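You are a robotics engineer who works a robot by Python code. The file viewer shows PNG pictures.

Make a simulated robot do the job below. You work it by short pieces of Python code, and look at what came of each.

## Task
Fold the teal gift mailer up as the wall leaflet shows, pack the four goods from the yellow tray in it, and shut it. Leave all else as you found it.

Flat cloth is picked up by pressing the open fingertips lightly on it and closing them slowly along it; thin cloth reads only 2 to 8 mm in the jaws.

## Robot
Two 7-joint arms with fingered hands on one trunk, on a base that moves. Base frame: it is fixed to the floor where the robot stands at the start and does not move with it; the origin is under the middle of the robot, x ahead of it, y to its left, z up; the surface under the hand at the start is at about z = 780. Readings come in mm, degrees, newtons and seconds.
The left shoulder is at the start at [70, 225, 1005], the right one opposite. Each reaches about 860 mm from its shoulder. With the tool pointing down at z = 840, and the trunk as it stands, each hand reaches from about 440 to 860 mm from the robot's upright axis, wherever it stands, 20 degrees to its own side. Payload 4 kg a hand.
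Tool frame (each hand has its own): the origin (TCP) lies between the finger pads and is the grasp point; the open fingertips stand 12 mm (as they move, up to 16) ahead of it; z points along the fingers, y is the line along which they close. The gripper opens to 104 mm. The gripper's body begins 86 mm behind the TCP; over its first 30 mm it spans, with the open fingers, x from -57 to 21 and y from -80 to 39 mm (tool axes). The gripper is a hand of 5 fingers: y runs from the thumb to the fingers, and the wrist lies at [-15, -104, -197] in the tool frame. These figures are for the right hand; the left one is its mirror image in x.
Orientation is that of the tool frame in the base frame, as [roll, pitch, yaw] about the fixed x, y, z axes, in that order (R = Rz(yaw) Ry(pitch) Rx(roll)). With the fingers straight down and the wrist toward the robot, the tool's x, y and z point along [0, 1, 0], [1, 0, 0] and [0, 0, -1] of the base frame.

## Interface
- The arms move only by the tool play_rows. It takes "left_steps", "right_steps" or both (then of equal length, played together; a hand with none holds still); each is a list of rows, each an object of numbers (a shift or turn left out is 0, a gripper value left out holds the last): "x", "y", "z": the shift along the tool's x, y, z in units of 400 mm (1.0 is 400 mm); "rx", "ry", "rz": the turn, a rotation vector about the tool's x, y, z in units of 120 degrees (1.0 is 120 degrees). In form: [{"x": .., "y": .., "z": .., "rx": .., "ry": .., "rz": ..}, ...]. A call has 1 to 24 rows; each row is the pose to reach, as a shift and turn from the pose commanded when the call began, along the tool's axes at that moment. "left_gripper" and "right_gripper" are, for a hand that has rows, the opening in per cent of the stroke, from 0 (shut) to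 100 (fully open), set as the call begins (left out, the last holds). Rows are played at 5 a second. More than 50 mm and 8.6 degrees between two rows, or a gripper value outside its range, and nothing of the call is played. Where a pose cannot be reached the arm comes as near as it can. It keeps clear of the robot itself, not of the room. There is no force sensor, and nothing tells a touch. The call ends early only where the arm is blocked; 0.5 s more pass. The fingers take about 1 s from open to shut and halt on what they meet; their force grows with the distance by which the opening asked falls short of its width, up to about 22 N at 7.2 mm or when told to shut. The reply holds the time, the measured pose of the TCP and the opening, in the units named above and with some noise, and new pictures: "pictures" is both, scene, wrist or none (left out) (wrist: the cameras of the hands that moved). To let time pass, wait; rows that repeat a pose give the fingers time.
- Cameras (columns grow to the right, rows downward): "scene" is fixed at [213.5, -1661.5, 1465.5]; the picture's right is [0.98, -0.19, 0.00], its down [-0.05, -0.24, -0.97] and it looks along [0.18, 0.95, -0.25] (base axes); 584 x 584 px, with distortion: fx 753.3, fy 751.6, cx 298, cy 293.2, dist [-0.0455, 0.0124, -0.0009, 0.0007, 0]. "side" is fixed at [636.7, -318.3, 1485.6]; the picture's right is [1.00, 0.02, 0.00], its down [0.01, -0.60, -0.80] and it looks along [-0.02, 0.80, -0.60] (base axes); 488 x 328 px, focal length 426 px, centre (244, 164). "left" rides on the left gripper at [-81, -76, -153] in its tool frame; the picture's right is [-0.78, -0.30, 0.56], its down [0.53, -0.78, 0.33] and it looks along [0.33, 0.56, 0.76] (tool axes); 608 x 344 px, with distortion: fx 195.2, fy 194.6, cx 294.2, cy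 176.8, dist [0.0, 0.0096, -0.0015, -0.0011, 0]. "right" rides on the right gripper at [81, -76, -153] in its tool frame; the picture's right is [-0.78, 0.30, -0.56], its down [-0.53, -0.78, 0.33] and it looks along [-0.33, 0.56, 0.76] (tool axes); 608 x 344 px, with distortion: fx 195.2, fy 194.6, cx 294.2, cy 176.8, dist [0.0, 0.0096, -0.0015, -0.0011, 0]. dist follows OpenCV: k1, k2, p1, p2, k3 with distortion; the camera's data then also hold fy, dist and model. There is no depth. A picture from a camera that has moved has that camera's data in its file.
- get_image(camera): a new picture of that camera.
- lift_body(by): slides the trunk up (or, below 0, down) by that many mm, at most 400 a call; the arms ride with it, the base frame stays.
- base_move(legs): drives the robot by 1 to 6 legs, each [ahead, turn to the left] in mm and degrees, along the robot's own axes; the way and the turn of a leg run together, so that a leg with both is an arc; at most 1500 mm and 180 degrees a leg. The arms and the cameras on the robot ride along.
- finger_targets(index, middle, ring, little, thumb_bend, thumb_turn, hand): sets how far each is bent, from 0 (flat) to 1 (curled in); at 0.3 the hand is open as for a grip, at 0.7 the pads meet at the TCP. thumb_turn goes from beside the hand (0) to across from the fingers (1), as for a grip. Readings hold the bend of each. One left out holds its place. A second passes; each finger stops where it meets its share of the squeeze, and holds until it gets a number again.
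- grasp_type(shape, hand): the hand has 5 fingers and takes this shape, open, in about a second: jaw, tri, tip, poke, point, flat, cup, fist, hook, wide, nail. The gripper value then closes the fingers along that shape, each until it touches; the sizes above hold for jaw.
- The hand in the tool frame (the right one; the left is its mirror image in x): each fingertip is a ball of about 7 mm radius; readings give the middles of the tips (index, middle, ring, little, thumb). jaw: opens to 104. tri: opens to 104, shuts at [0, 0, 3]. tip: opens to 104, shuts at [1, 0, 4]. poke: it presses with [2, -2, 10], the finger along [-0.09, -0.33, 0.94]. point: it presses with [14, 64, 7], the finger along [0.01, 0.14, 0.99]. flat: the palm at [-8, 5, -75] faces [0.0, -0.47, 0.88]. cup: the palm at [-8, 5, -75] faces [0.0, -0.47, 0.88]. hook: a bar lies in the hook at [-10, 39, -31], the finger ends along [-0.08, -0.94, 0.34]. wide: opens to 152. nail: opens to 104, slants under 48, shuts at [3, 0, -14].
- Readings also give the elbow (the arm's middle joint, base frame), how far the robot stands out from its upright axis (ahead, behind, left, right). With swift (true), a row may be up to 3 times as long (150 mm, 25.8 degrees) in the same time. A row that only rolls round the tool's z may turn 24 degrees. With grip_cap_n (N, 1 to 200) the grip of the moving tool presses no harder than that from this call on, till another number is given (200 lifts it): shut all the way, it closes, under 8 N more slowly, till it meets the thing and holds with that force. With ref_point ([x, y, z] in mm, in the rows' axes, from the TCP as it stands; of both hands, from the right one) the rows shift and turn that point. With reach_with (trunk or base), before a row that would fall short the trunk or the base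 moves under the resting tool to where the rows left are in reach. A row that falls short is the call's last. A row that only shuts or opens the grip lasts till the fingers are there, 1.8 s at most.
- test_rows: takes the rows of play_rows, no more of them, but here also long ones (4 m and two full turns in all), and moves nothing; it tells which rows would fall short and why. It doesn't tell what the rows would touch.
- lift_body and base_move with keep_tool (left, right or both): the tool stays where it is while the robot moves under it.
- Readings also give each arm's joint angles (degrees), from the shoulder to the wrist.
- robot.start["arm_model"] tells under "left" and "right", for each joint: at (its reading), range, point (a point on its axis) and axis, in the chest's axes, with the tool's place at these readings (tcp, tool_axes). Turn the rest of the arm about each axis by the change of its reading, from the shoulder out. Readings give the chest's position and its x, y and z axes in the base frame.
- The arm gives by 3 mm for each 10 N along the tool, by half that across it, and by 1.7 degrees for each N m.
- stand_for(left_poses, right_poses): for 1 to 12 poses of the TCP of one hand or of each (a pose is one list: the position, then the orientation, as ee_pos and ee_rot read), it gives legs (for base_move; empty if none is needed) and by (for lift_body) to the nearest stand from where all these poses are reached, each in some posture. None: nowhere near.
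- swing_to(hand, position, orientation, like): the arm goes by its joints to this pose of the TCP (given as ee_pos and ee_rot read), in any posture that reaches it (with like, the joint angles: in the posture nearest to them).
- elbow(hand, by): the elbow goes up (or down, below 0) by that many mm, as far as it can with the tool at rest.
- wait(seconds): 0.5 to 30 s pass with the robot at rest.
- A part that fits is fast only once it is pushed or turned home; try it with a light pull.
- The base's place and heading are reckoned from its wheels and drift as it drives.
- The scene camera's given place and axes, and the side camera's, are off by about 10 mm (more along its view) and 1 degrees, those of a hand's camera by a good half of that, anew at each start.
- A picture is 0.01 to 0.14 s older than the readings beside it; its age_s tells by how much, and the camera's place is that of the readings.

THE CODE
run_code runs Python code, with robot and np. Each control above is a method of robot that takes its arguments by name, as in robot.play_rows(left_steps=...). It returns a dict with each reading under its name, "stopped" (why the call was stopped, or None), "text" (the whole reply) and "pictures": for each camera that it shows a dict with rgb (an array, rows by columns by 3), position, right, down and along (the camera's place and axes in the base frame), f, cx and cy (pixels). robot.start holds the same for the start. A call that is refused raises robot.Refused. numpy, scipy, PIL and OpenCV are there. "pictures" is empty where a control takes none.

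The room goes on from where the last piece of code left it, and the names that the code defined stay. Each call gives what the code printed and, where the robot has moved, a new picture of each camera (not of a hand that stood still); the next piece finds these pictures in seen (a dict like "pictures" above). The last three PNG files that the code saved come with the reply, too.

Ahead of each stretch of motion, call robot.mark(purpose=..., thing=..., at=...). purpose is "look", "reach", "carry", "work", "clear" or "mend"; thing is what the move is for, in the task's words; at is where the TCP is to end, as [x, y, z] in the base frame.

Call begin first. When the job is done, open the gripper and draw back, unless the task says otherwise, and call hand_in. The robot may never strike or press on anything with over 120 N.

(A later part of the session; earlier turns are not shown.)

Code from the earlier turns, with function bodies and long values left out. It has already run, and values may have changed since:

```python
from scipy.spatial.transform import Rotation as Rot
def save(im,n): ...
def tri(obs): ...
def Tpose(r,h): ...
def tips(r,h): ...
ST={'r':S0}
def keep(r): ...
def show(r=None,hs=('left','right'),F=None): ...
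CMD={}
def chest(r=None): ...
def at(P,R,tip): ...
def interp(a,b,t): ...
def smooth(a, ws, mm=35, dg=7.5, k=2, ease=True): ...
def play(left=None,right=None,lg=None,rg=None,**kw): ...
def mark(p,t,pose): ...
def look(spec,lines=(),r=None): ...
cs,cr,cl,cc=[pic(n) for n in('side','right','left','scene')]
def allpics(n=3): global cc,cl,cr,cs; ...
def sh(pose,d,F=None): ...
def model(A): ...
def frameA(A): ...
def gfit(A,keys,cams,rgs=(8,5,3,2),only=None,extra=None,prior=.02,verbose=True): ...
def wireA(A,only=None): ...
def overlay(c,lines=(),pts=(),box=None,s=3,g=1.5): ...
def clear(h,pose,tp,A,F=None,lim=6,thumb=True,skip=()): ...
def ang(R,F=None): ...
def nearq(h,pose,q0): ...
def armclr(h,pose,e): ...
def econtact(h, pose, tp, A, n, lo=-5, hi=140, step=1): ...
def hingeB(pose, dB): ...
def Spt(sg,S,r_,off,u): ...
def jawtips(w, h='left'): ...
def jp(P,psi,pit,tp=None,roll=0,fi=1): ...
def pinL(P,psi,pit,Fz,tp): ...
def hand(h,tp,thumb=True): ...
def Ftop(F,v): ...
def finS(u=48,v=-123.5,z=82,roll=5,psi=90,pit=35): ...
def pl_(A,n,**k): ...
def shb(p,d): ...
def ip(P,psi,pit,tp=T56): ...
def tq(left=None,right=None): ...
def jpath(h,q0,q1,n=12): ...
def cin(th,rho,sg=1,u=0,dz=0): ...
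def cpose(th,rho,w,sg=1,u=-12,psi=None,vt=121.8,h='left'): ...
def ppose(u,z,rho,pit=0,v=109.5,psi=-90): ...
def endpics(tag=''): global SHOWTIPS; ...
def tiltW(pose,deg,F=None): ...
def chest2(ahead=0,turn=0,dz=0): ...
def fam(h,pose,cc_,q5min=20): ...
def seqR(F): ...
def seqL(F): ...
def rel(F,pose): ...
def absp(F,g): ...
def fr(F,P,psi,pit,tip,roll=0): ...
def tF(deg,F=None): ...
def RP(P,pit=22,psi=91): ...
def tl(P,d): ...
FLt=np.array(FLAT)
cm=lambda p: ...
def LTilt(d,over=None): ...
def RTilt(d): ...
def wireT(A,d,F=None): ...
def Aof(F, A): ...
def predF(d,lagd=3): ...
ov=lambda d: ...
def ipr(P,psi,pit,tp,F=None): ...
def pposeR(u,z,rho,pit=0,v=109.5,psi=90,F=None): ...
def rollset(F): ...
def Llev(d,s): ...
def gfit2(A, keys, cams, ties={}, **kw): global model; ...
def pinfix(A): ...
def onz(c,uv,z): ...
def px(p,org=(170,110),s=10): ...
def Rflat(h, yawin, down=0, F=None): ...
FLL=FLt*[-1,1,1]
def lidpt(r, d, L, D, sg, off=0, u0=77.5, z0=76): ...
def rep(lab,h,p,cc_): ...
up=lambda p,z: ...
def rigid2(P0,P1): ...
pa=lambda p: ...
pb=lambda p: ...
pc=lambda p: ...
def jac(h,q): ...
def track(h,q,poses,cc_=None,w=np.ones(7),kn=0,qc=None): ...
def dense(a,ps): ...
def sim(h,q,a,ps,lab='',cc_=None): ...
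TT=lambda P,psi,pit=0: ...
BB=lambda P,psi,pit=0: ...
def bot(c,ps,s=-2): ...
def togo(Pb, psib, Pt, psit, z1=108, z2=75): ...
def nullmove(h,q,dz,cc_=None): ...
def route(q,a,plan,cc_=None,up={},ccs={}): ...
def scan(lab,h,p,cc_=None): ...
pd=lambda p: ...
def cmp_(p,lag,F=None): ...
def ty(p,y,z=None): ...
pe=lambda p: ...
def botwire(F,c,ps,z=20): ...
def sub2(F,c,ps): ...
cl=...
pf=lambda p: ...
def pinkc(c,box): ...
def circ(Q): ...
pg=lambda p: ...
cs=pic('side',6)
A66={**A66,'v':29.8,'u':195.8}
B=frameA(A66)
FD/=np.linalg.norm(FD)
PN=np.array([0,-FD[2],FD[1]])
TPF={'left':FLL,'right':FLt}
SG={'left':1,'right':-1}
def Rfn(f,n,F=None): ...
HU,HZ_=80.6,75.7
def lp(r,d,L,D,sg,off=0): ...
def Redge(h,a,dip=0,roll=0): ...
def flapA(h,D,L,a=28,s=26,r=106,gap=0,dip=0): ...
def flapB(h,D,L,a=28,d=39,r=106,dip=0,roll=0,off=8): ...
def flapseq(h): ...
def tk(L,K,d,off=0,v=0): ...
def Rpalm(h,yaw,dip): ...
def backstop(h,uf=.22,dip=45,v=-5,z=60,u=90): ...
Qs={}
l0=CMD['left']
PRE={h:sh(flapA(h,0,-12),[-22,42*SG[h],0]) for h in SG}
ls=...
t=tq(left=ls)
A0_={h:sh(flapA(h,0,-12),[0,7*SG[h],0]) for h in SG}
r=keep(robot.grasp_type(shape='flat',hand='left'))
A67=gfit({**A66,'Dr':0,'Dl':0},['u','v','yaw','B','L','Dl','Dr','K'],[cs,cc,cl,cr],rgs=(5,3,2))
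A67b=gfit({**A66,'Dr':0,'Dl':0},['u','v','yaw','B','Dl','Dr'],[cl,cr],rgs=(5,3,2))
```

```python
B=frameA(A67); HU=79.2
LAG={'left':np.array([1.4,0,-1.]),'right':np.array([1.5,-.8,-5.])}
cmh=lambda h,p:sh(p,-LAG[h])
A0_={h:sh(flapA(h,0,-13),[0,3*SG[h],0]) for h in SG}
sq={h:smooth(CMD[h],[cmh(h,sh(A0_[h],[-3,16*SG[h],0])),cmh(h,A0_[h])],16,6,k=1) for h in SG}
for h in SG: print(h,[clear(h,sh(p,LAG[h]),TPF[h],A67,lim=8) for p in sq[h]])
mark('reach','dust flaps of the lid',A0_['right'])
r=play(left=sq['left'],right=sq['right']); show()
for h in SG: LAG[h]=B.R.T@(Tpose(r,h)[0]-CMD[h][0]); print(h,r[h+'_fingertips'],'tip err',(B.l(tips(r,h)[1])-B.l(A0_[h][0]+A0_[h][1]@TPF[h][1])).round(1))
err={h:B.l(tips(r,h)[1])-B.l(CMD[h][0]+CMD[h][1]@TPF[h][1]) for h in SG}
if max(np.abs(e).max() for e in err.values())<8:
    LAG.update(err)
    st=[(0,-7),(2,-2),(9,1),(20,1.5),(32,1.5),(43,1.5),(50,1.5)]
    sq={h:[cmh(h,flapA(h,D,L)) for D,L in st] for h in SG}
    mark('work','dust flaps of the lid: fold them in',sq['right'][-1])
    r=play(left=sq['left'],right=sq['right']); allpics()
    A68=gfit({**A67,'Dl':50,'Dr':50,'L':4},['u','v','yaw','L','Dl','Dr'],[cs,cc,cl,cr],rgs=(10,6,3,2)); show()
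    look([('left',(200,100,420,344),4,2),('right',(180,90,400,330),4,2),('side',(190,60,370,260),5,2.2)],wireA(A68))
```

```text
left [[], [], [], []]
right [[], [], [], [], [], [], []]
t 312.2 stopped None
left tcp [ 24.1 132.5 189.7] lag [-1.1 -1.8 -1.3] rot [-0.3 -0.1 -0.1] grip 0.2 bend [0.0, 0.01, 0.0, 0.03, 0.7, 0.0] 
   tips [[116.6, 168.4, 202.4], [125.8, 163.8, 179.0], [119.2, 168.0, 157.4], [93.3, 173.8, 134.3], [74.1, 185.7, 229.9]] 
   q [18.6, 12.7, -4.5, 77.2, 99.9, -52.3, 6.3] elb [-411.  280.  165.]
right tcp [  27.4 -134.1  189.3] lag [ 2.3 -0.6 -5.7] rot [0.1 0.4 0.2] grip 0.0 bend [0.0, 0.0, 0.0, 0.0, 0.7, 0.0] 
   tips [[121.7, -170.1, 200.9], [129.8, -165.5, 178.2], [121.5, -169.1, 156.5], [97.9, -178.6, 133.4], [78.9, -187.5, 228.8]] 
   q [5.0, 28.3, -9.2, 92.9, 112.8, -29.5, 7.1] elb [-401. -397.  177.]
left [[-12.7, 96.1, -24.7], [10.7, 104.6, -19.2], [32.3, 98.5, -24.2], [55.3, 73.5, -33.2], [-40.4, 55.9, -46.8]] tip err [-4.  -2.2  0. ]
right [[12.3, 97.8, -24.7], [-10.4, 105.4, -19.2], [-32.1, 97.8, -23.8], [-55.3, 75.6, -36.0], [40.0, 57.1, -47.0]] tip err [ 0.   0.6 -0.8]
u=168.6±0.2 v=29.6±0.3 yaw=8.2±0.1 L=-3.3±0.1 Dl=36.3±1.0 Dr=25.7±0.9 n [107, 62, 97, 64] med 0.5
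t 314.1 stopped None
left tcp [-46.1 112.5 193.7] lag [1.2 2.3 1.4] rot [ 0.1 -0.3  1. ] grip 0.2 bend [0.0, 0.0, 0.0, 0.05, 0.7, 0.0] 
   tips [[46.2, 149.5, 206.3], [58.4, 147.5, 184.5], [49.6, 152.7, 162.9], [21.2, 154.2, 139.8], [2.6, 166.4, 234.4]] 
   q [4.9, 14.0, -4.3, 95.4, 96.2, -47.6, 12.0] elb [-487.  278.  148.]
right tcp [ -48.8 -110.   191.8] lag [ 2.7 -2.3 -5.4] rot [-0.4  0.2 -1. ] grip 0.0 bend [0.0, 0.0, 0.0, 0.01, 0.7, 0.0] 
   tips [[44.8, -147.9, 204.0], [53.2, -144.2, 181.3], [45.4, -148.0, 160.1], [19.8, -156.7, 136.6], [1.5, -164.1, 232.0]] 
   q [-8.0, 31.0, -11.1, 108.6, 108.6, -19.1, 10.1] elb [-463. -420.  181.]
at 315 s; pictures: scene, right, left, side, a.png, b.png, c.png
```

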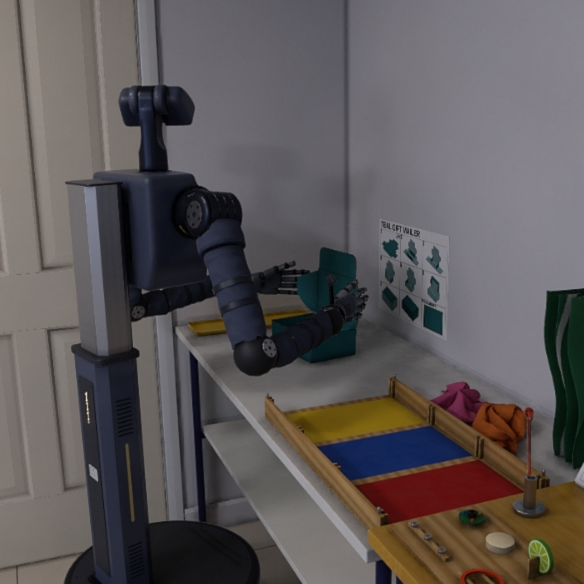

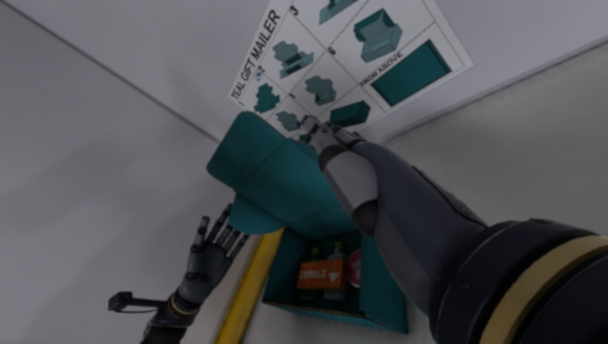

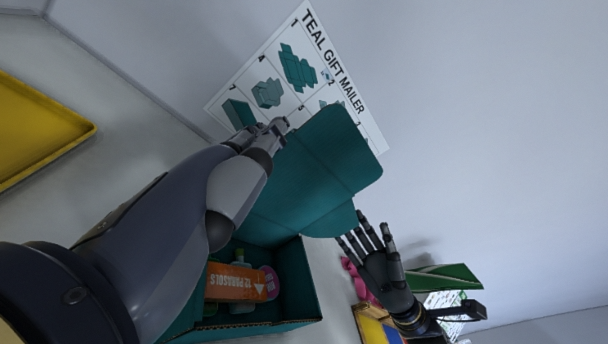

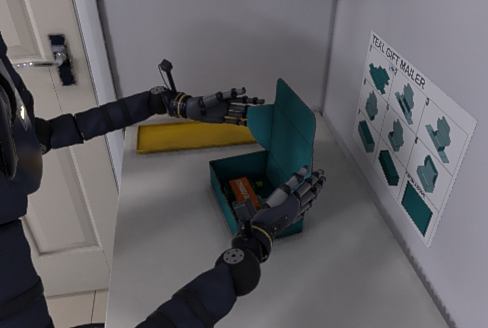

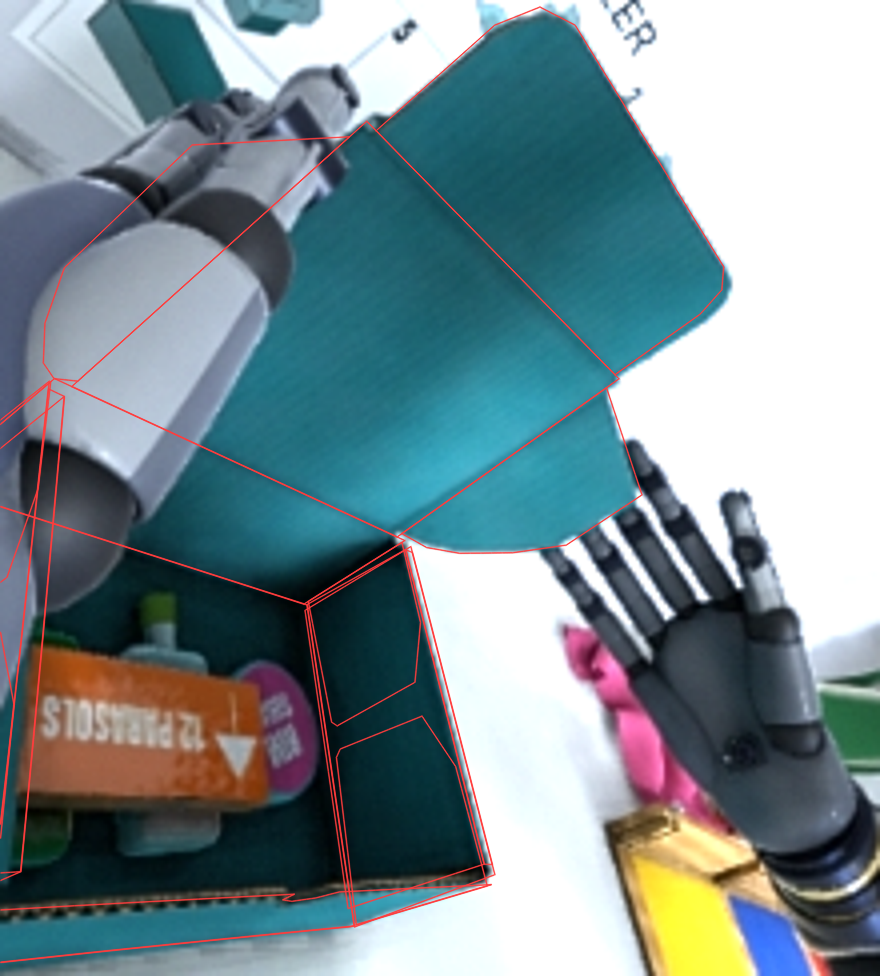

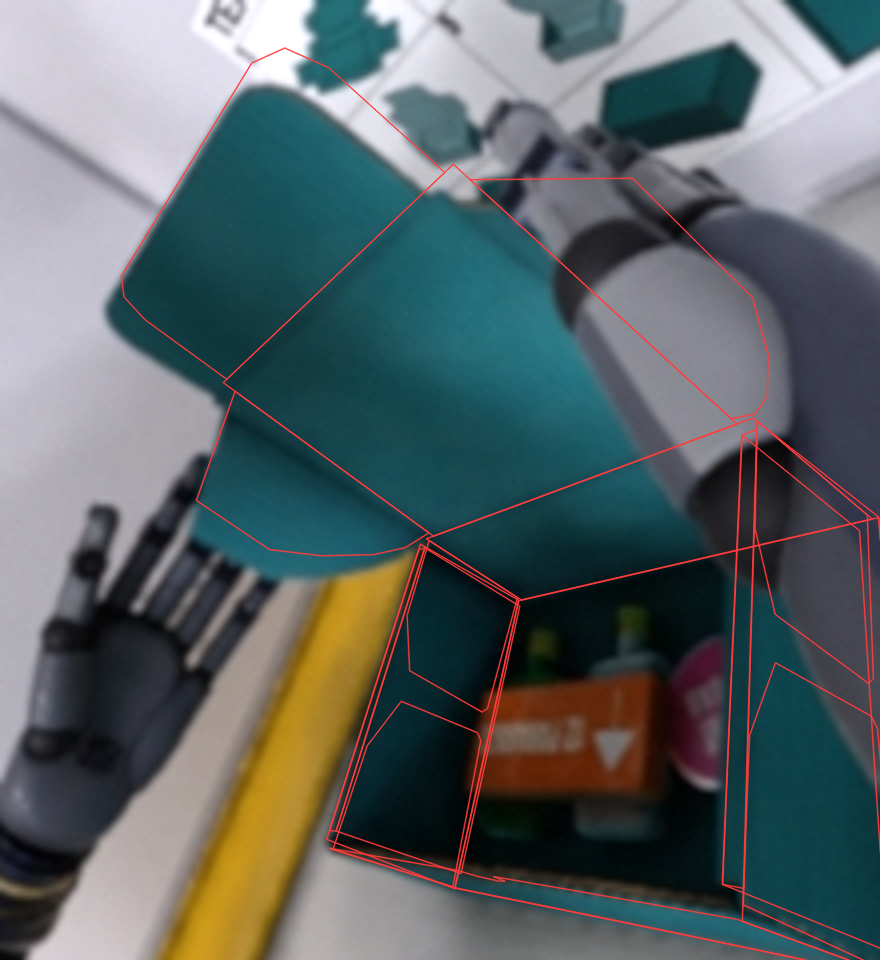

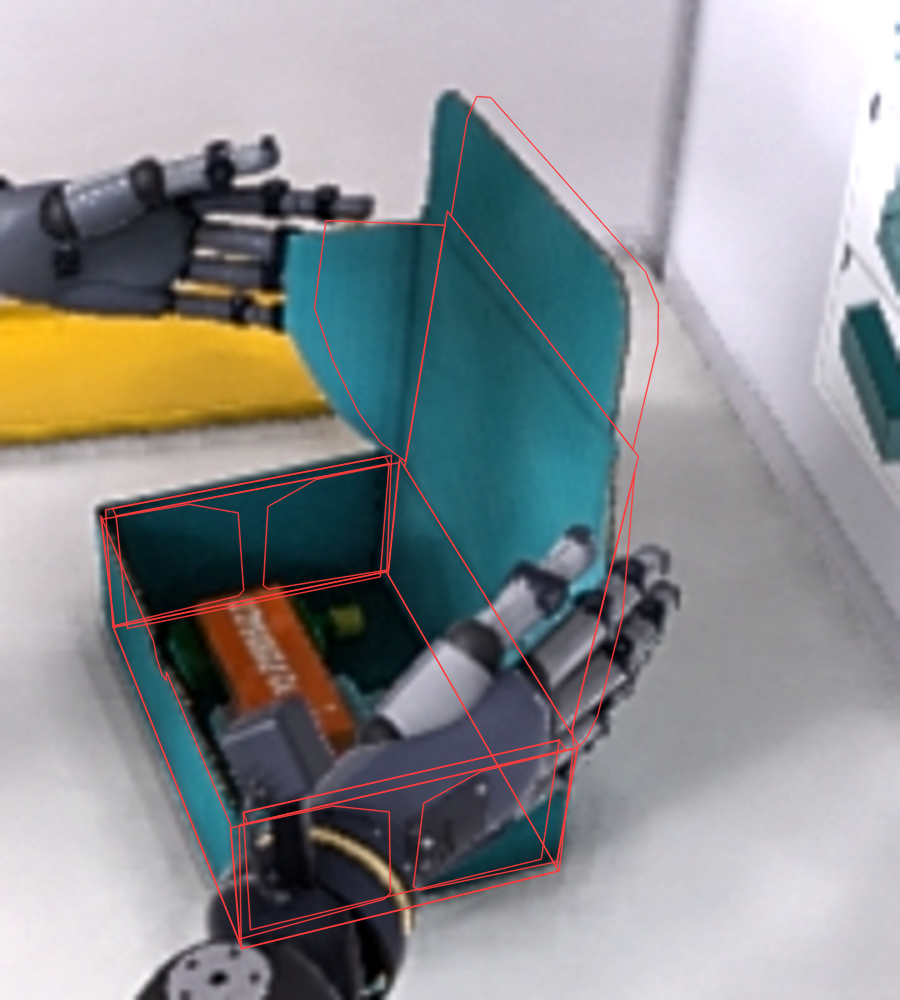

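```python
import inspect
allpics()
A0={**A68,'L':4,'Dl':48,'Dr':42}
A69=gfit(A0,['u','v','yaw','L','Dl','Dr','K'],[cs,cr,cl],rgs=(8,5,3,2))
```

```text
u=166.4±0.3 v=27.0±0.3 yaw=9.5±0.1 L=2.1±0.3 Dl=40.4±1.2 Dr=17.5±1.1 K=-10.7±0.8 n [94, 67, 77] med 0.6
at 315 s; pictures: none, as the robot has not moved
```

```python
A0={**A68,'L':3,'Dl':48,'Dr':42,'K':0}
save(overlay(cs,wireA(A0),[],None,2,1.3),'a.png')
save(overlay(cr,wireA(A0),[],None,2,1.3),'b.png')
save(overlay(cl,wireA(A0),[],None,2,1.3),'c.png')
```

```text
at 315 s; pictures: a.png, b.png, c.png
```

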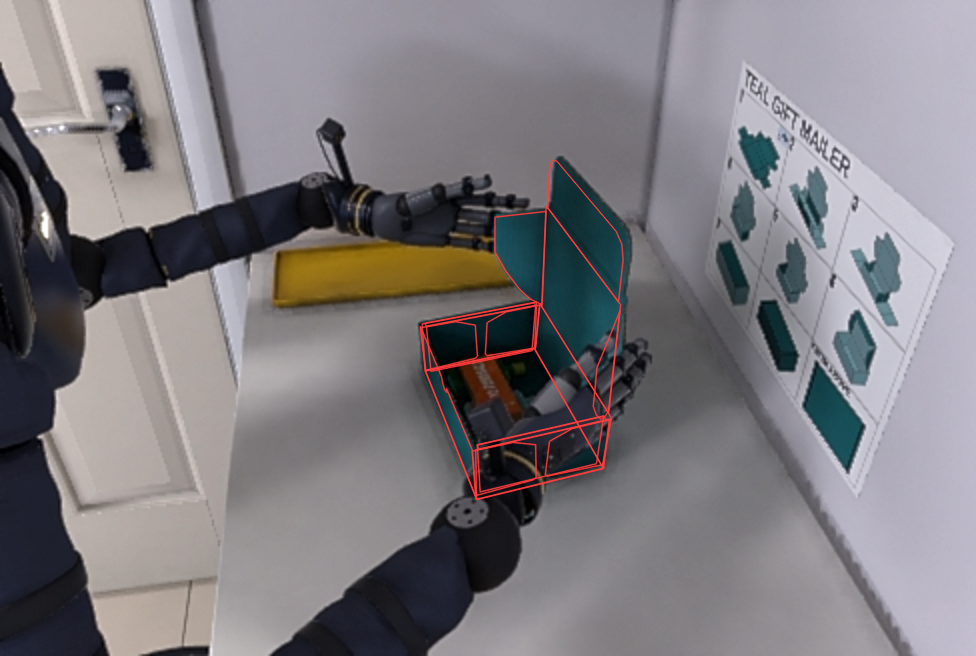

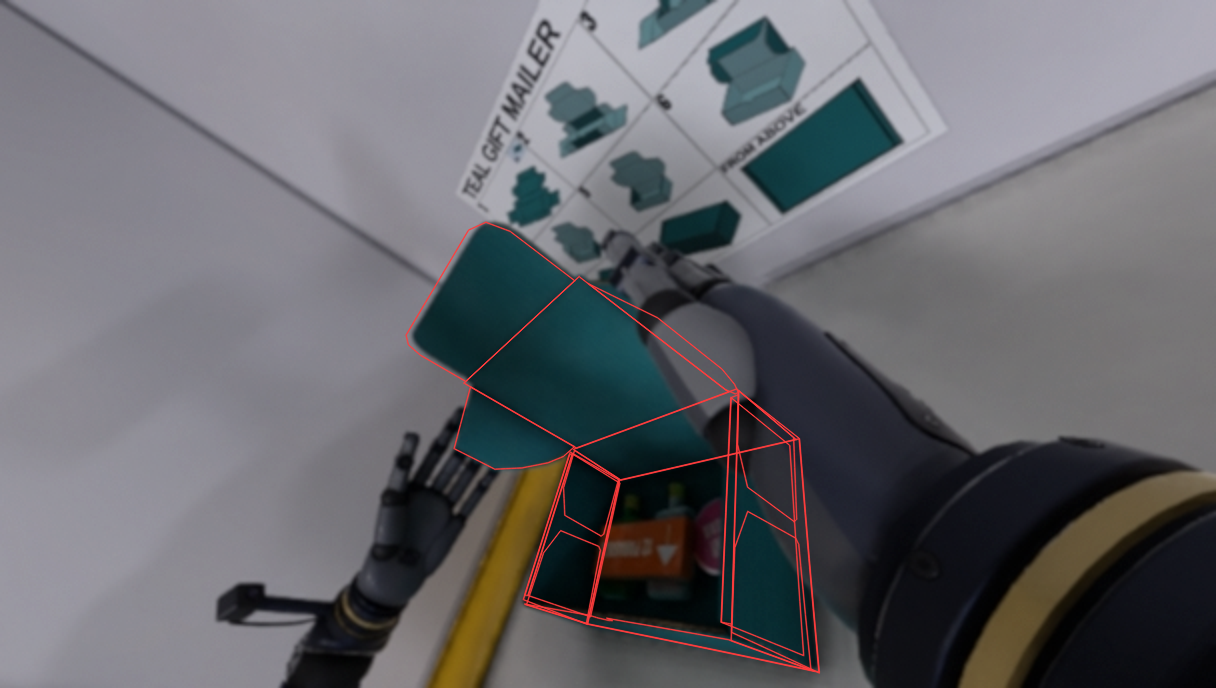

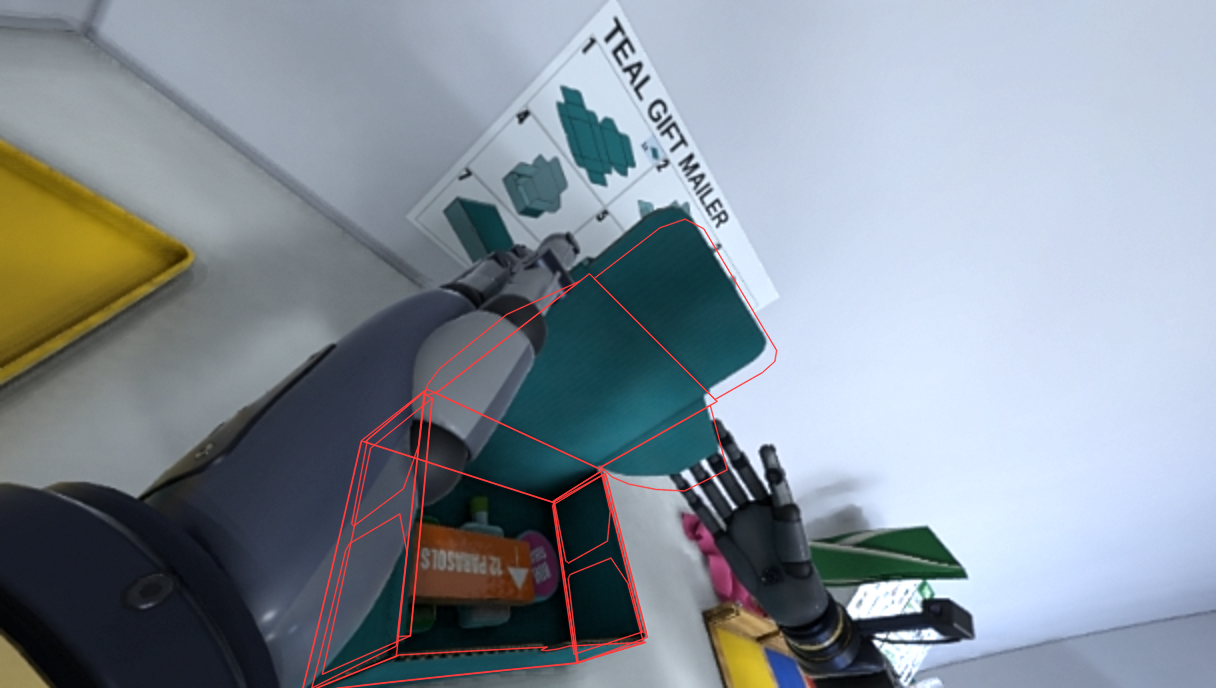

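```python
tp=list(tips(ST['r'],'left'))+list(tips(ST['r'],'right'))
A1={**A68,'u':167.5,'v':28.5,'yaw':8.8,'L':1.5,'Dl':48,'Dr':30,'K':0}
save(overlay(cs,wireA(A1),tp,(190,60,350,260),5,1.5),'a.png')
save(overlay(cr,wireA(A1),tp,(170,100,350,320),5,1.5),'b.png')
save(overlay(cl,wireA(A1),tp,(250,90,430,330),4,1.5),'c.png')
F1=frameA(A1)
for h in('left','right'): print(h,F1.l(tips(ST['r'],h)).round(1))
```

```text
left [[ 67.7 146.1 206.3]
 [ 80.  144.7 184.5]
 [ 71.  149.5 162.9]
 [ 42.5 149.8 139.8]
 [ 23.5 161.2 234.4]]
right [[  79.  -151.   204. ]
 [  87.3 -147.   181.3]
 [  79.7 -151.1  160.1]
 [  54.5 -160.9  136.6]
 [  36.5 -169.1  232. ]]
at 315 s; pictures: a.png, b.png, c.png
```

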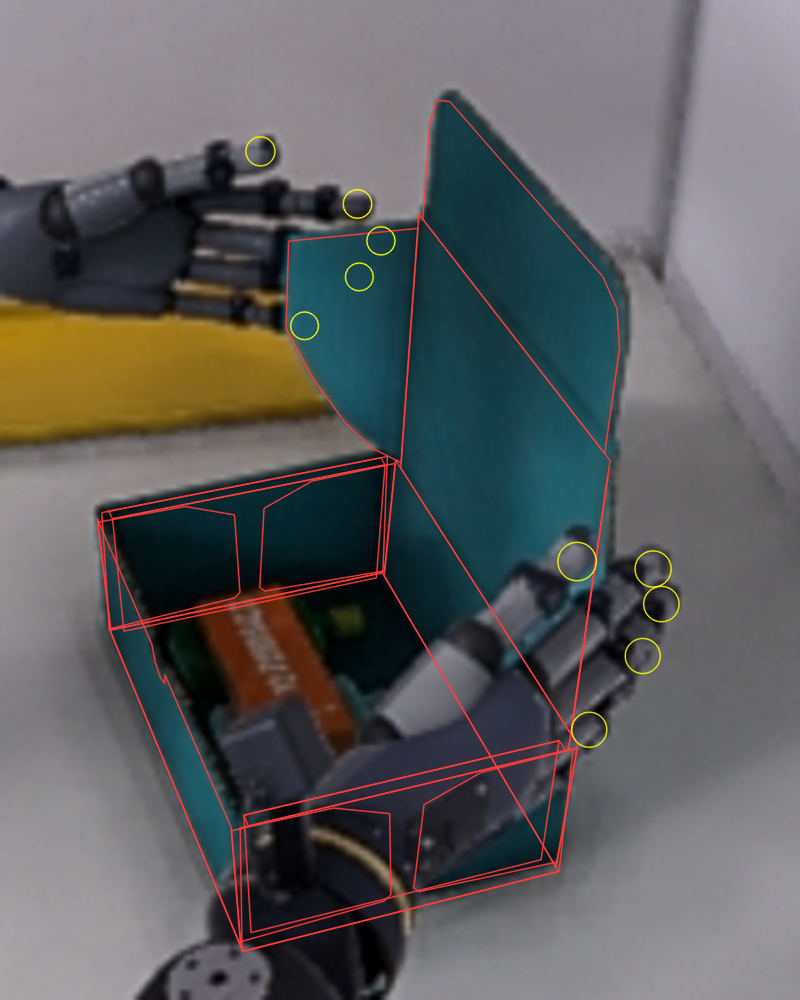

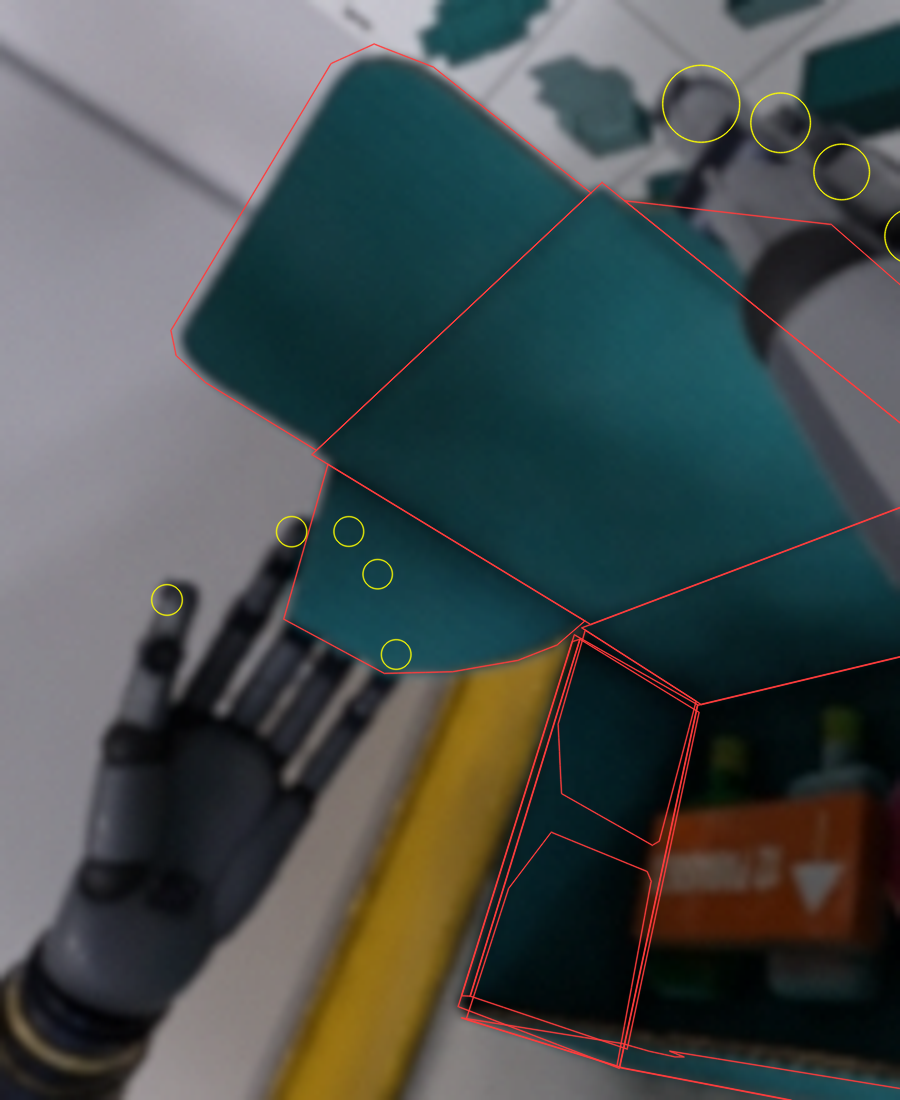

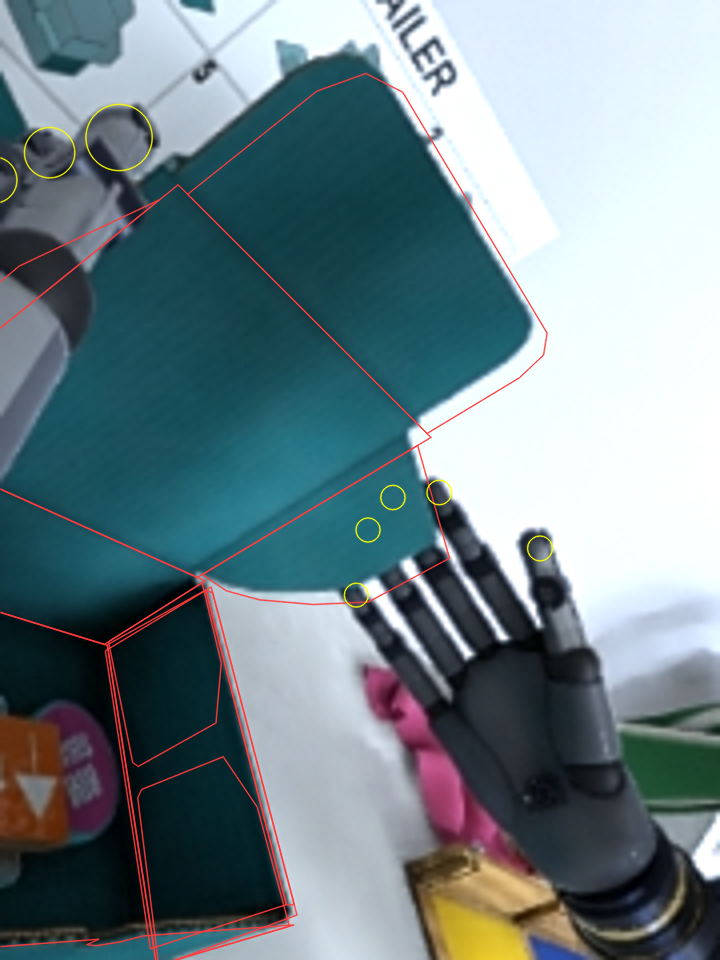

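```python
A69={**A1,'Dr':32}; Bold=B; B=frameA(A69)
def flapco(P,L,D,sg):
    o=lp(0,0,L,D,sg); er=lp(1,0,L,D,sg)-o; ed=lp(0,1,L,D,sg)-o; en=lp(0,0,L,D,sg,1)-o
    return np.c_[(P-o)@er,(P-o)@ed,(P-o)@en]
for h,D in(('left',48),('right',32)):
    P=B.l(tips(ST['r'],h)); print(h); print(flapco(P,-1.4,D,SG[h]).round(1))
    print(clear(h,CMD[h],TPF[h],A69,lim=8))
print(TPF, LAG)
```

```text
left
[[130.3  39.7  22.2]
 [108.8  29.3  29.8]
 [ 87.   38.8  27.6]
 [ 63.2  59.7   9.2]
 [157.3  83.2   3.4]]
['Dl:l8 5']
right
[[128.2  42.5  22.6]
 [105.8  34.4  28. ]
 [ 84.4  41.7  24.2]
 [ 60.3  63.    8.4]
 [155.2  80.7  -4.4]]
['Dr:l7 -2']
{'left': array([[-12.4,  96.5, -24.2],
       [ 11. , 106.2, -19.2],
       [ 32.5,  97.8, -24. ],
       [ 55.4,  76.7, -35.7],
       [-41. ,  56. , -47. ]]), 'right': array([[ 12.4,  96.5, -24.2],
       [-11. , 106.2, -19.2],
       [-32.5,  97.8, -24. ],
       [-55.4,  76.7, -35.7],
       [ 41. ,  56. , -47. ]])} {'left': array([-2.59538081, -2.23922863, -0.96851591]), 'right': array([ 1.51167156, -0.19900456, -5.83090547])}
at 315 s; pictures: none, as the robot has not moved
```

```python
def flapL(h,D,L,a=26,r=62,d=60,dip=0,roll=0,off=8.5):
    R,f,n=Redge(h,a,dip,roll); return at(B.w(lp(r,d,L,D,SG[h],off)),R,TPF[h][3])
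def tipsB(h,p): return B.l(TPF[h]@p[1].T+p[0])
qn={h:np.array(ST['r'][h+'_joints'] if h+'_joints' in ST['r'] else [0]*7) for h in SG}
print([k for k in ST['r'].keys()])
for dip in (0,-10):
  for h in SG:
    for D in (62,75,80,85):
        p=flapL(h,D,-1,dip=dip); print(dip,h,D,flapco(tipsB(h,p),-1,D,SG[h])[:4].round().tolist())
```

```text
['stopped', 'text', 'time_s', 'left_ee_pos', 'left_ee_rot', 'left_grip_width', 'left_shape', 'left_bend', 'left_fingertips', 'left_joint angles', 'left_elbow', 'right_ee_pos', 'right_ee_rot', 'right_grip_width', 'right_shape', 'right_bend', 'right_fingertips', 'right_joint angles', 'right_elbow', "left joints allow a turn about the tool's z of", "right joints allow a turn about the tool's z of", 'trunk travel left (down, up)', 'robot x, y, heading', 'stands out', 'chest position', 'chest axes', 'pictures']
0 left 62 [[130.0, 38.0, 11.0], [107.0, 27.0, 13.0], [85.0, 36.0, 12.0], [62.0, 60.0, 8.0]]
0 left 75 [[130.0, 38.0, 6.0], [107.0, 27.0, 5.0], [85.0, 36.0, 6.0], [62.0, 60.0, 8.0]]
0 left 80 [[130.0, 39.0, 4.0], [107.0, 28.0, 2.0], [85.0, 37.0, 4.0], [62.0, 60.0, 8.0]]
0 left 85 [[130.0, 39.0, 2.0], [107.0, 28.0, -0.0], [85.0, 37.0, 2.0], [62.0, 60.0, 9.0]]
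0 right 62 [[130.0, 38.0, 11.0], [107.0, 27.0, 13.0], [85.0, 36.0, 12.0], [62.0, 60.0, 8.0]]
0 right 75 [[130.0, 38.0, 6.0], [107.0, 27.0, 5.0], [85.0, 36.0, 6.0], [62.0, 60.0, 8.0]]
0 right 80 [[130.0, 39.0, 4.0], [107.0, 28.0, 2.0], [85.0, 37.0, 4.0], [62.0, 60.0, 8.0]]
0 right 85 [[130.0, 39.0, 2.0], [107.0, 28.0, -0.0], [85.0, 37.0, 2.0], [62.0, 60.0, 9.0]]
-10 left 62 [[133.0, 50.0, 10.0], [112.0, 35.0, 12.0], [89.0, 41.0, 11.0], [62.0, 60.0, 8.0]]
-10 left 75 [[133.0, 50.0, 8.0], [112.0, 35.0, 7.0], [89.0, 41.0, 7.0], [62.0, 60.0, 8.0]]
-10 left 80 [[133.0, 50.0, 7.0], [112.0, 36.0, 5.0], [89.0, 41.0, 5.0], [62.0, 60.0, 8.0]]
-10 left 85 [[133.0, 51.0, 6.0], [112.0, 36.0, 2.0], [89.0, 41.0, 4.0], [62.0, 60.0, 9.0]]
-10 right 62 [[133.0, 50.0, 10.0], [112.0, 35.0, 12.0], [89.0, 41.0, 11.0], [62.0, 60.0, 8.0]]
-10 right 75 [[133.0, 50.0, 8.0], [112.0, 35.0, 7.0], [89.0, 41.0, 7.0], [62.0, 60.0, 8.0]]
-10 right 80 [[133.0, 50.0, 7.0], [112.0, 36.0, 5.0], [89.0, 41.0, 5.0], [62.0, 60.0, 8.0]]
-10 right 85 [[133.0, 51.0, 6.0], [112.0, 36.0, 2.0], [89.0, 41.0, 4.0], [62.0, 60.0, 9.0]]
at 315 s; pictures: none, as the robot has not moved
```

```python
r=ST['r']
for h in SG:
    print(h,r[h+'_bend'],r[h+'_fingertips'],r[h+'_joint angles'])
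    pm=(np.array(r[h+'_ee_pos'],float),Rot.from_euler('xyz',r[h+'_ee_rot'],degrees=True).as_matrix())
    print('meas-cmd',(B.R.T@(pm[0]-CMD[h][0])).round(1),np.degrees(B.R.T@Rot.from_matrix(pm[1]@CMD[h][1].T).as_rotvec()).round(1))
    print(tipsB(h,pm).round(1))
```

```text
left [0.0, 0.0, 0.0, 0.05, 0.7, 0.0] [[-12.1, 96.6, -24.0], [9.8, 108.3, -20.4], [31.3, 100.2, -26.7], [54.3, 72.1, -32.1], [-40.4, 55.9, -46.8]] [4.9, 14.0, -4.3, 95.4, 96.2, -47.6, 12.0]
meas-cmd [1.1 2.3 1.4] [ 0.1 -0.3  1. ]
[[ 67.6 146.3 206.6]
 [ 78.2 143.2 183.3]
 [ 69.1 146.4 161.7]
 [ 46.4 154.2 138.7]
 [ 23.5 161.4 235. ]]
right [0.0, 0.0, 0.0, 0.01, 0.7, 0.0] [[12.3, 97.8, -24.7], [-10.3, 105.7, -19.7], [-31.6, 98.6, -24.4], [-55.2, 74.5, -36.3], [40.0, 57.1, -47.0]] [-8.0, 31.0, -11.1, 108.6, 108.6, -19.1, 10.1]
meas-cmd [ 2.8 -2.1 -5.4] [-0.4  0.2 -1. ]
[[  77.8 -150.4  204.1]
 [  87.8 -146.5  180.6]
 [  78.9 -150.7  159.2]
 [  56.7 -160.5  136.4]
 [  35.4 -169.   233. ]]
at 315 s; pictures: none, as the robot has not moved
```

```python
qn={h:np.array(ST['r'][h+'_joint angles']) for h in SG}
def tiltP(h,L,D=95): return flapB(h,D,L,a=26+.08*L,d=31,r=109-.03*L,dip=-4+.08*L,roll=.12*L)
S1={'left':[flapL('left',58,-1,dip=-2),flapL('left',69,-1,dip=-4)],'right':[flapL('right',50,-1,a=28,dip=-2,r=61,d=61),flapL('right',69,-1,dip=-4)]}
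for h in SG:
    S1[h]+=[flapB(h,82,0,a=26,d=31,r=109,dip=-4),tiltP(h,0)]
    q=sim(h,qn[h],CMD[h],S1[h],h+' flap')
    for p in S1[h]: print(tipsB(h,p)[[1,3]].round().tolist())
    prev=S1[h][-1]
    for L in (15,30,40,50):
        p=tiltP(h,L); q=sim(h,q,prev,[p],f'L{L}'); prev=p
        print('    ',clear(h,p,TPF[h],{**A69,'L':L+2.9,'Dl':90,'Dr':90},lim=8,skip=('Dl','Dr')),tipsB(h,p)[[1,3]].round().tolist())
```

```text
left flap  q [ -1  11  -4  99  99 -48   5] mg 34(j2) |q6|min 48 err 0.0 elb [-358.  177.  141.] vmax 202 zmin 141 clr [156 131]
[[64.0, 131.0, 184.0], [34.0, 142.0, 138.0]]
[[56.0, 122.0, 185.0], [27.0, 132.0, 139.0]]
[[50.0, 115.0, 185.0], [21.0, 126.0, 138.0]]
[[48.0, 108.0, 185.0], [19.0, 119.0, 138.0]]
L15        q [ -5  12  -4 102  99 -49   4] mg 34(j2) |q6|min 48 err 0.0 elb [-383.  178.  142.] vmax 178 zmin 141 clr [171 159]
     [] [[21.0, 108.0, 172.0], [-8.0, 121.0, 126.0]]
L30        q [ -8  13  -3 103 100 -51   0] mg 35(j2) |q6|min 50 err 0.0 elb [-403.  177.  144.] vmax 178 zmin 143 clr [168 157]
     [] [[-2.0, 108.0, 154.0], [-31.0, 123.0, 108.0]]
L40        q [-10  13  -3 102 101 -52  -3] mg 36(j2) |q6|min 51 err 0.0 elb [-412.  176.  145.] vmax 177 zmin 145 clr [168 155]
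     [] [[-14.0, 108.0, 138.0], [-43.0, 125.0, 93.0]]
L50        q [-11  14  -2 100 102 -53  -6] mg 36(j2) |q6|min 53 err 0.0 elb [-418.  175.  146.] vmax 176 zmin 146 clr [168 153]
     ['Sl:l8 5', 'Tl:l8 6'] [[-23.0, 108.0, 121.0], [-52.0, 126.0, 76.0]]
right flap q [-14  21 -13 113 106 -15   0] mg 31(j4) |q6|min 15 err 0.0 elb [-228. -435.  159.] vmax -435 zmin 159
[[69.0, -137.0, 183.0], [39.0, -149.0, 137.0]]
[[56.0, -122.0, 185.0], [27.0, -132.0, 139.0]]
[[50.0, -115.0, 185.0], [21.0, -126.0, 138.0]]
[[48.0, -108.0, 185.0], [19.0, -119.0, 138.0]]
L15        q [-19  21 -12 115 106 -16  -3] mg 29(j4) |q6|min 15 err 0.0 elb [-251. -443.  165.] vmax -438 zmin 161
     [] [[21.0, -108.0, 172.0], [-8.0, -121.0, 126.0]]
L30        q [-23  19 -10 115 107 -20  -8] mg 29(j4) |q6|min 18 err 0.0 elb [-275. -442.  169.] vmax -442 zmin 166
     [] [[-2.0, -108.0, 154.0], [-31.0, -123.0, 108.0]]
L40        q [-25  18  -9 114 108 -22 -12] mg 29(j4) |q6|min 21 err 0.0 elb [-289. -439.  171.] vmax -439 zmin 170
     [] [[-14.0, -108.0, 138.0], [-43.0, -125.0, 93.0]]
L50        q [-26  16  -8 113 109 -25 -16] mg 30(j4) |q6|min 24 err 0.0 elb [-298. -435.  171.] vmax -435 zmin 171
     ['Sr:l8 5', 'Tr:l8 6'] [[-23.0, -108.0, 121.0], [-52.0, -126.0, 76.0]]
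at 315 s; pictures: none, as the robot has not moved
```

```python
def two(wl,wr,mm=8,dg=4):
    W={'left':wl,'right':wr}; out={'left':[],'right':[]}; prev={h:CMD[h] for h in SG}
    for i in range(len(wl)):
        n=1
        for h in SG:
            a,b=prev[h],W[h][i]
            n=max(n,int(np.ceil(np.linalg.norm(a[0]-b[0])/mm)),int(np.ceil(np.degrees(Rot.from_matrix(a[1].T@b[1]).magnitude())/dg)))
        for h in SG:
            out[h]+=[interp(prev[h],W[h][i],(k+1)/n) for k in range(n)]; prev[h]=W[h][i]
    return out['left'],out['right']
wl=[cmh('left',p) for p in S1['left']]; wr=[cmh('right',p) for p in S1['right']]
rl,rr=two(wl,wr,mm=7); print(len(rl))
mark('work','dust flaps of the mailer',wl[-1])
r=play(rl,rr)
for h in SG: print(h,B.l(tips(r,h)).round(1).tolist(),r[h+'_bend'])
allpics()
A70={**A69,'Dl':90,'Dr':90,'L':3}
save(overlay(cs,wireA(A70),[],(170,60,350,270),5,1.5),'a.png')
save(overlay(cr,wireA(A70),[],(150,60,450,344),3,1.5),'b.png')
save(overlay(cl,wireA(A70),[],(140,60,440,344),3,1.5),'c.png')
```

```text
11
left [[38.6, 116.6, 206.9], [50.3, 112.6, 185.5], [42.0, 114.1, 164.1], [19.1, 121.7, 139.3], [-7.2, 132.0, 233.1]] [0.01, 0.0, 0.0, 0.01, 0.7, 0.0]
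right [[38.1, -115.0, 207.1], [49.5, -111.5, 183.9], [41.3, -112.6, 162.2], [17.1, -119.8, 139.8], [-7.0, -131.4, 231.9]] [0.0, 0.0, 0.0, 0.01, 0.7, 0.0]
at 318 s; pictures: scene, right, left, side, a.png, b.png, c.png
```

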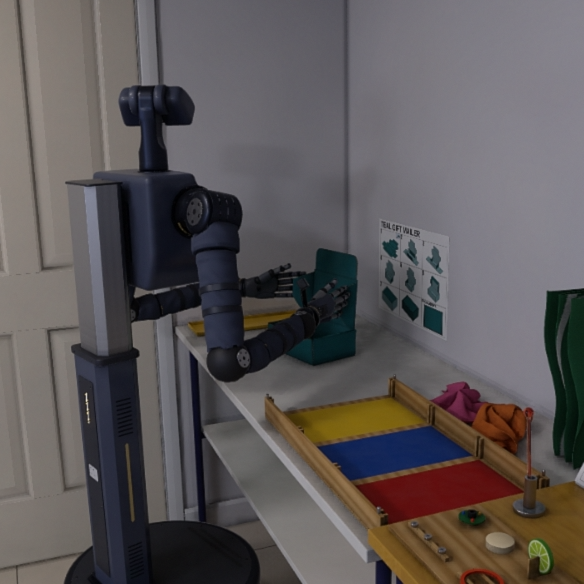

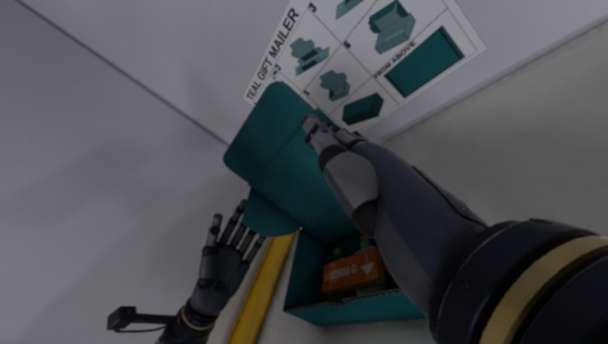

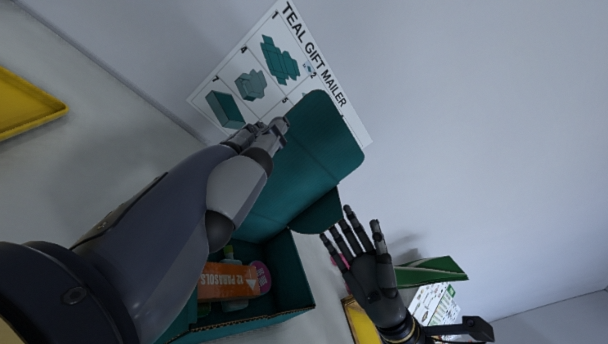

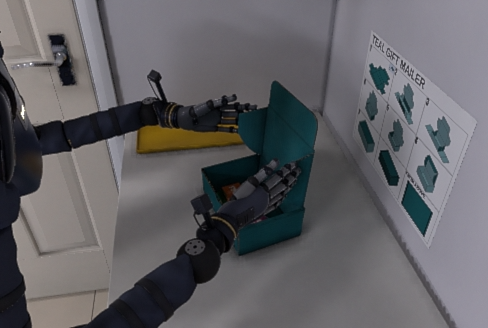

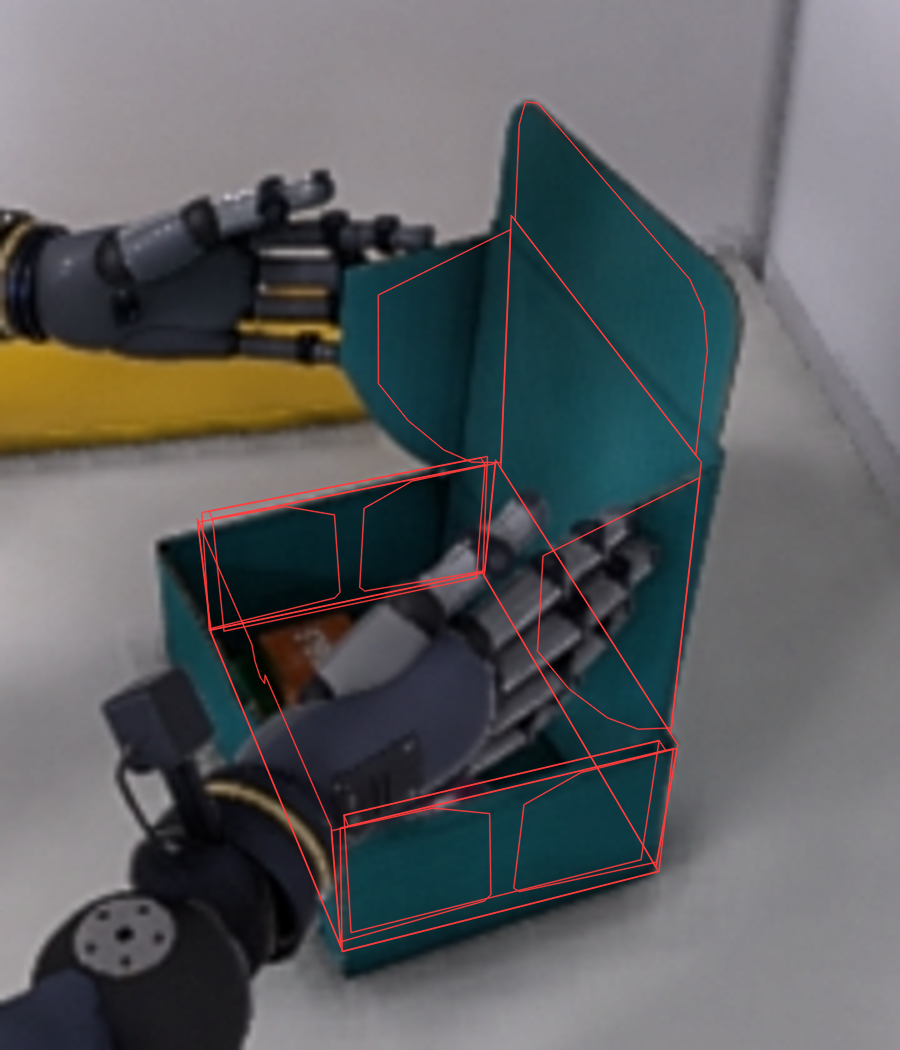

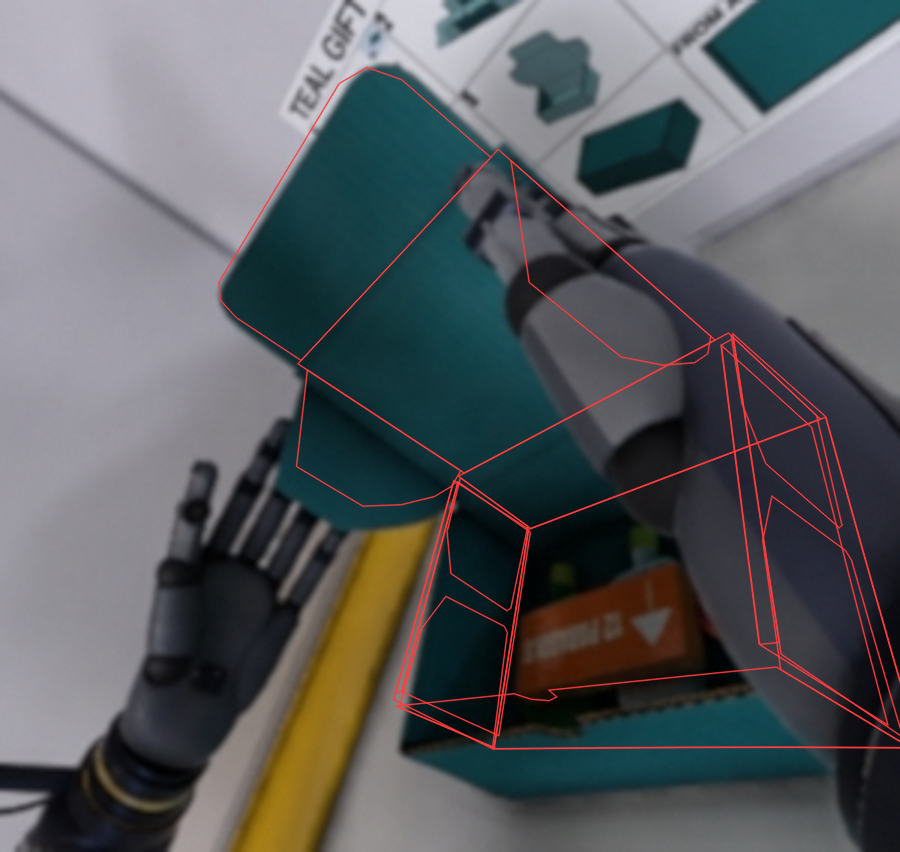

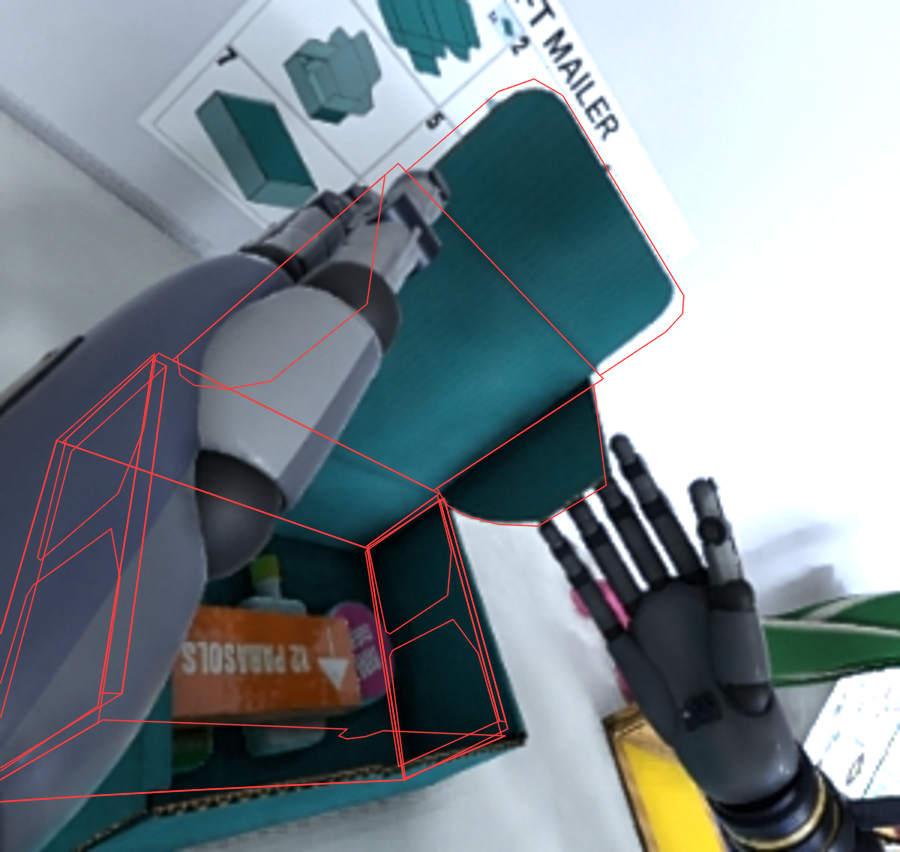

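```python
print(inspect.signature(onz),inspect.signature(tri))
# side picture: top front-left corner, bottom front-right corner
def px(x,y,box,s): return (box[0]+x/s,box[1]+y/s)
bx=(170,60,350,270)
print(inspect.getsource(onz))
best=None
for u,v,yaw in [(160,18,15),(158,15,17),(162,20,13)]:
    A={**A70,'u':u,'v':v,'yaw':yaw,'L':-1,'Dl':80,'Dr':100}
    A=gfit(A,['u','v','yaw','L','Dl','Dr'],[cs,cr,cl],rgs=(8,5,3,2))
A71=A
save(overlay(cs,wireA(A71),[],(170,60,350,270),5,1.5),'a.png')
save(overlay(cr,wireA(A71),[],(150,60,450,344),3,1.5),'b.png')
save(overlay(cl,wireA(A71),[],(140,60,440,344),3,1.5),'c.png')
```

```text
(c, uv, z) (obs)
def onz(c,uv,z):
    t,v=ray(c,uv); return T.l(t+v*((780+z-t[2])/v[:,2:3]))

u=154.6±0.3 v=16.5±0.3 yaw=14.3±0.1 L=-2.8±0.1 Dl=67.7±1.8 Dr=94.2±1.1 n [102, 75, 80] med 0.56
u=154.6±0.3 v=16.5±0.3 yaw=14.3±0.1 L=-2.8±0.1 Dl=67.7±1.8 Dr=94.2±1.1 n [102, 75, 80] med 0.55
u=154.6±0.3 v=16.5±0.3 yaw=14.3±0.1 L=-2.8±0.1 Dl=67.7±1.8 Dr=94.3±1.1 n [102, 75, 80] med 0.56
at 318 s; pictures: a.png, b.png, c.png
```

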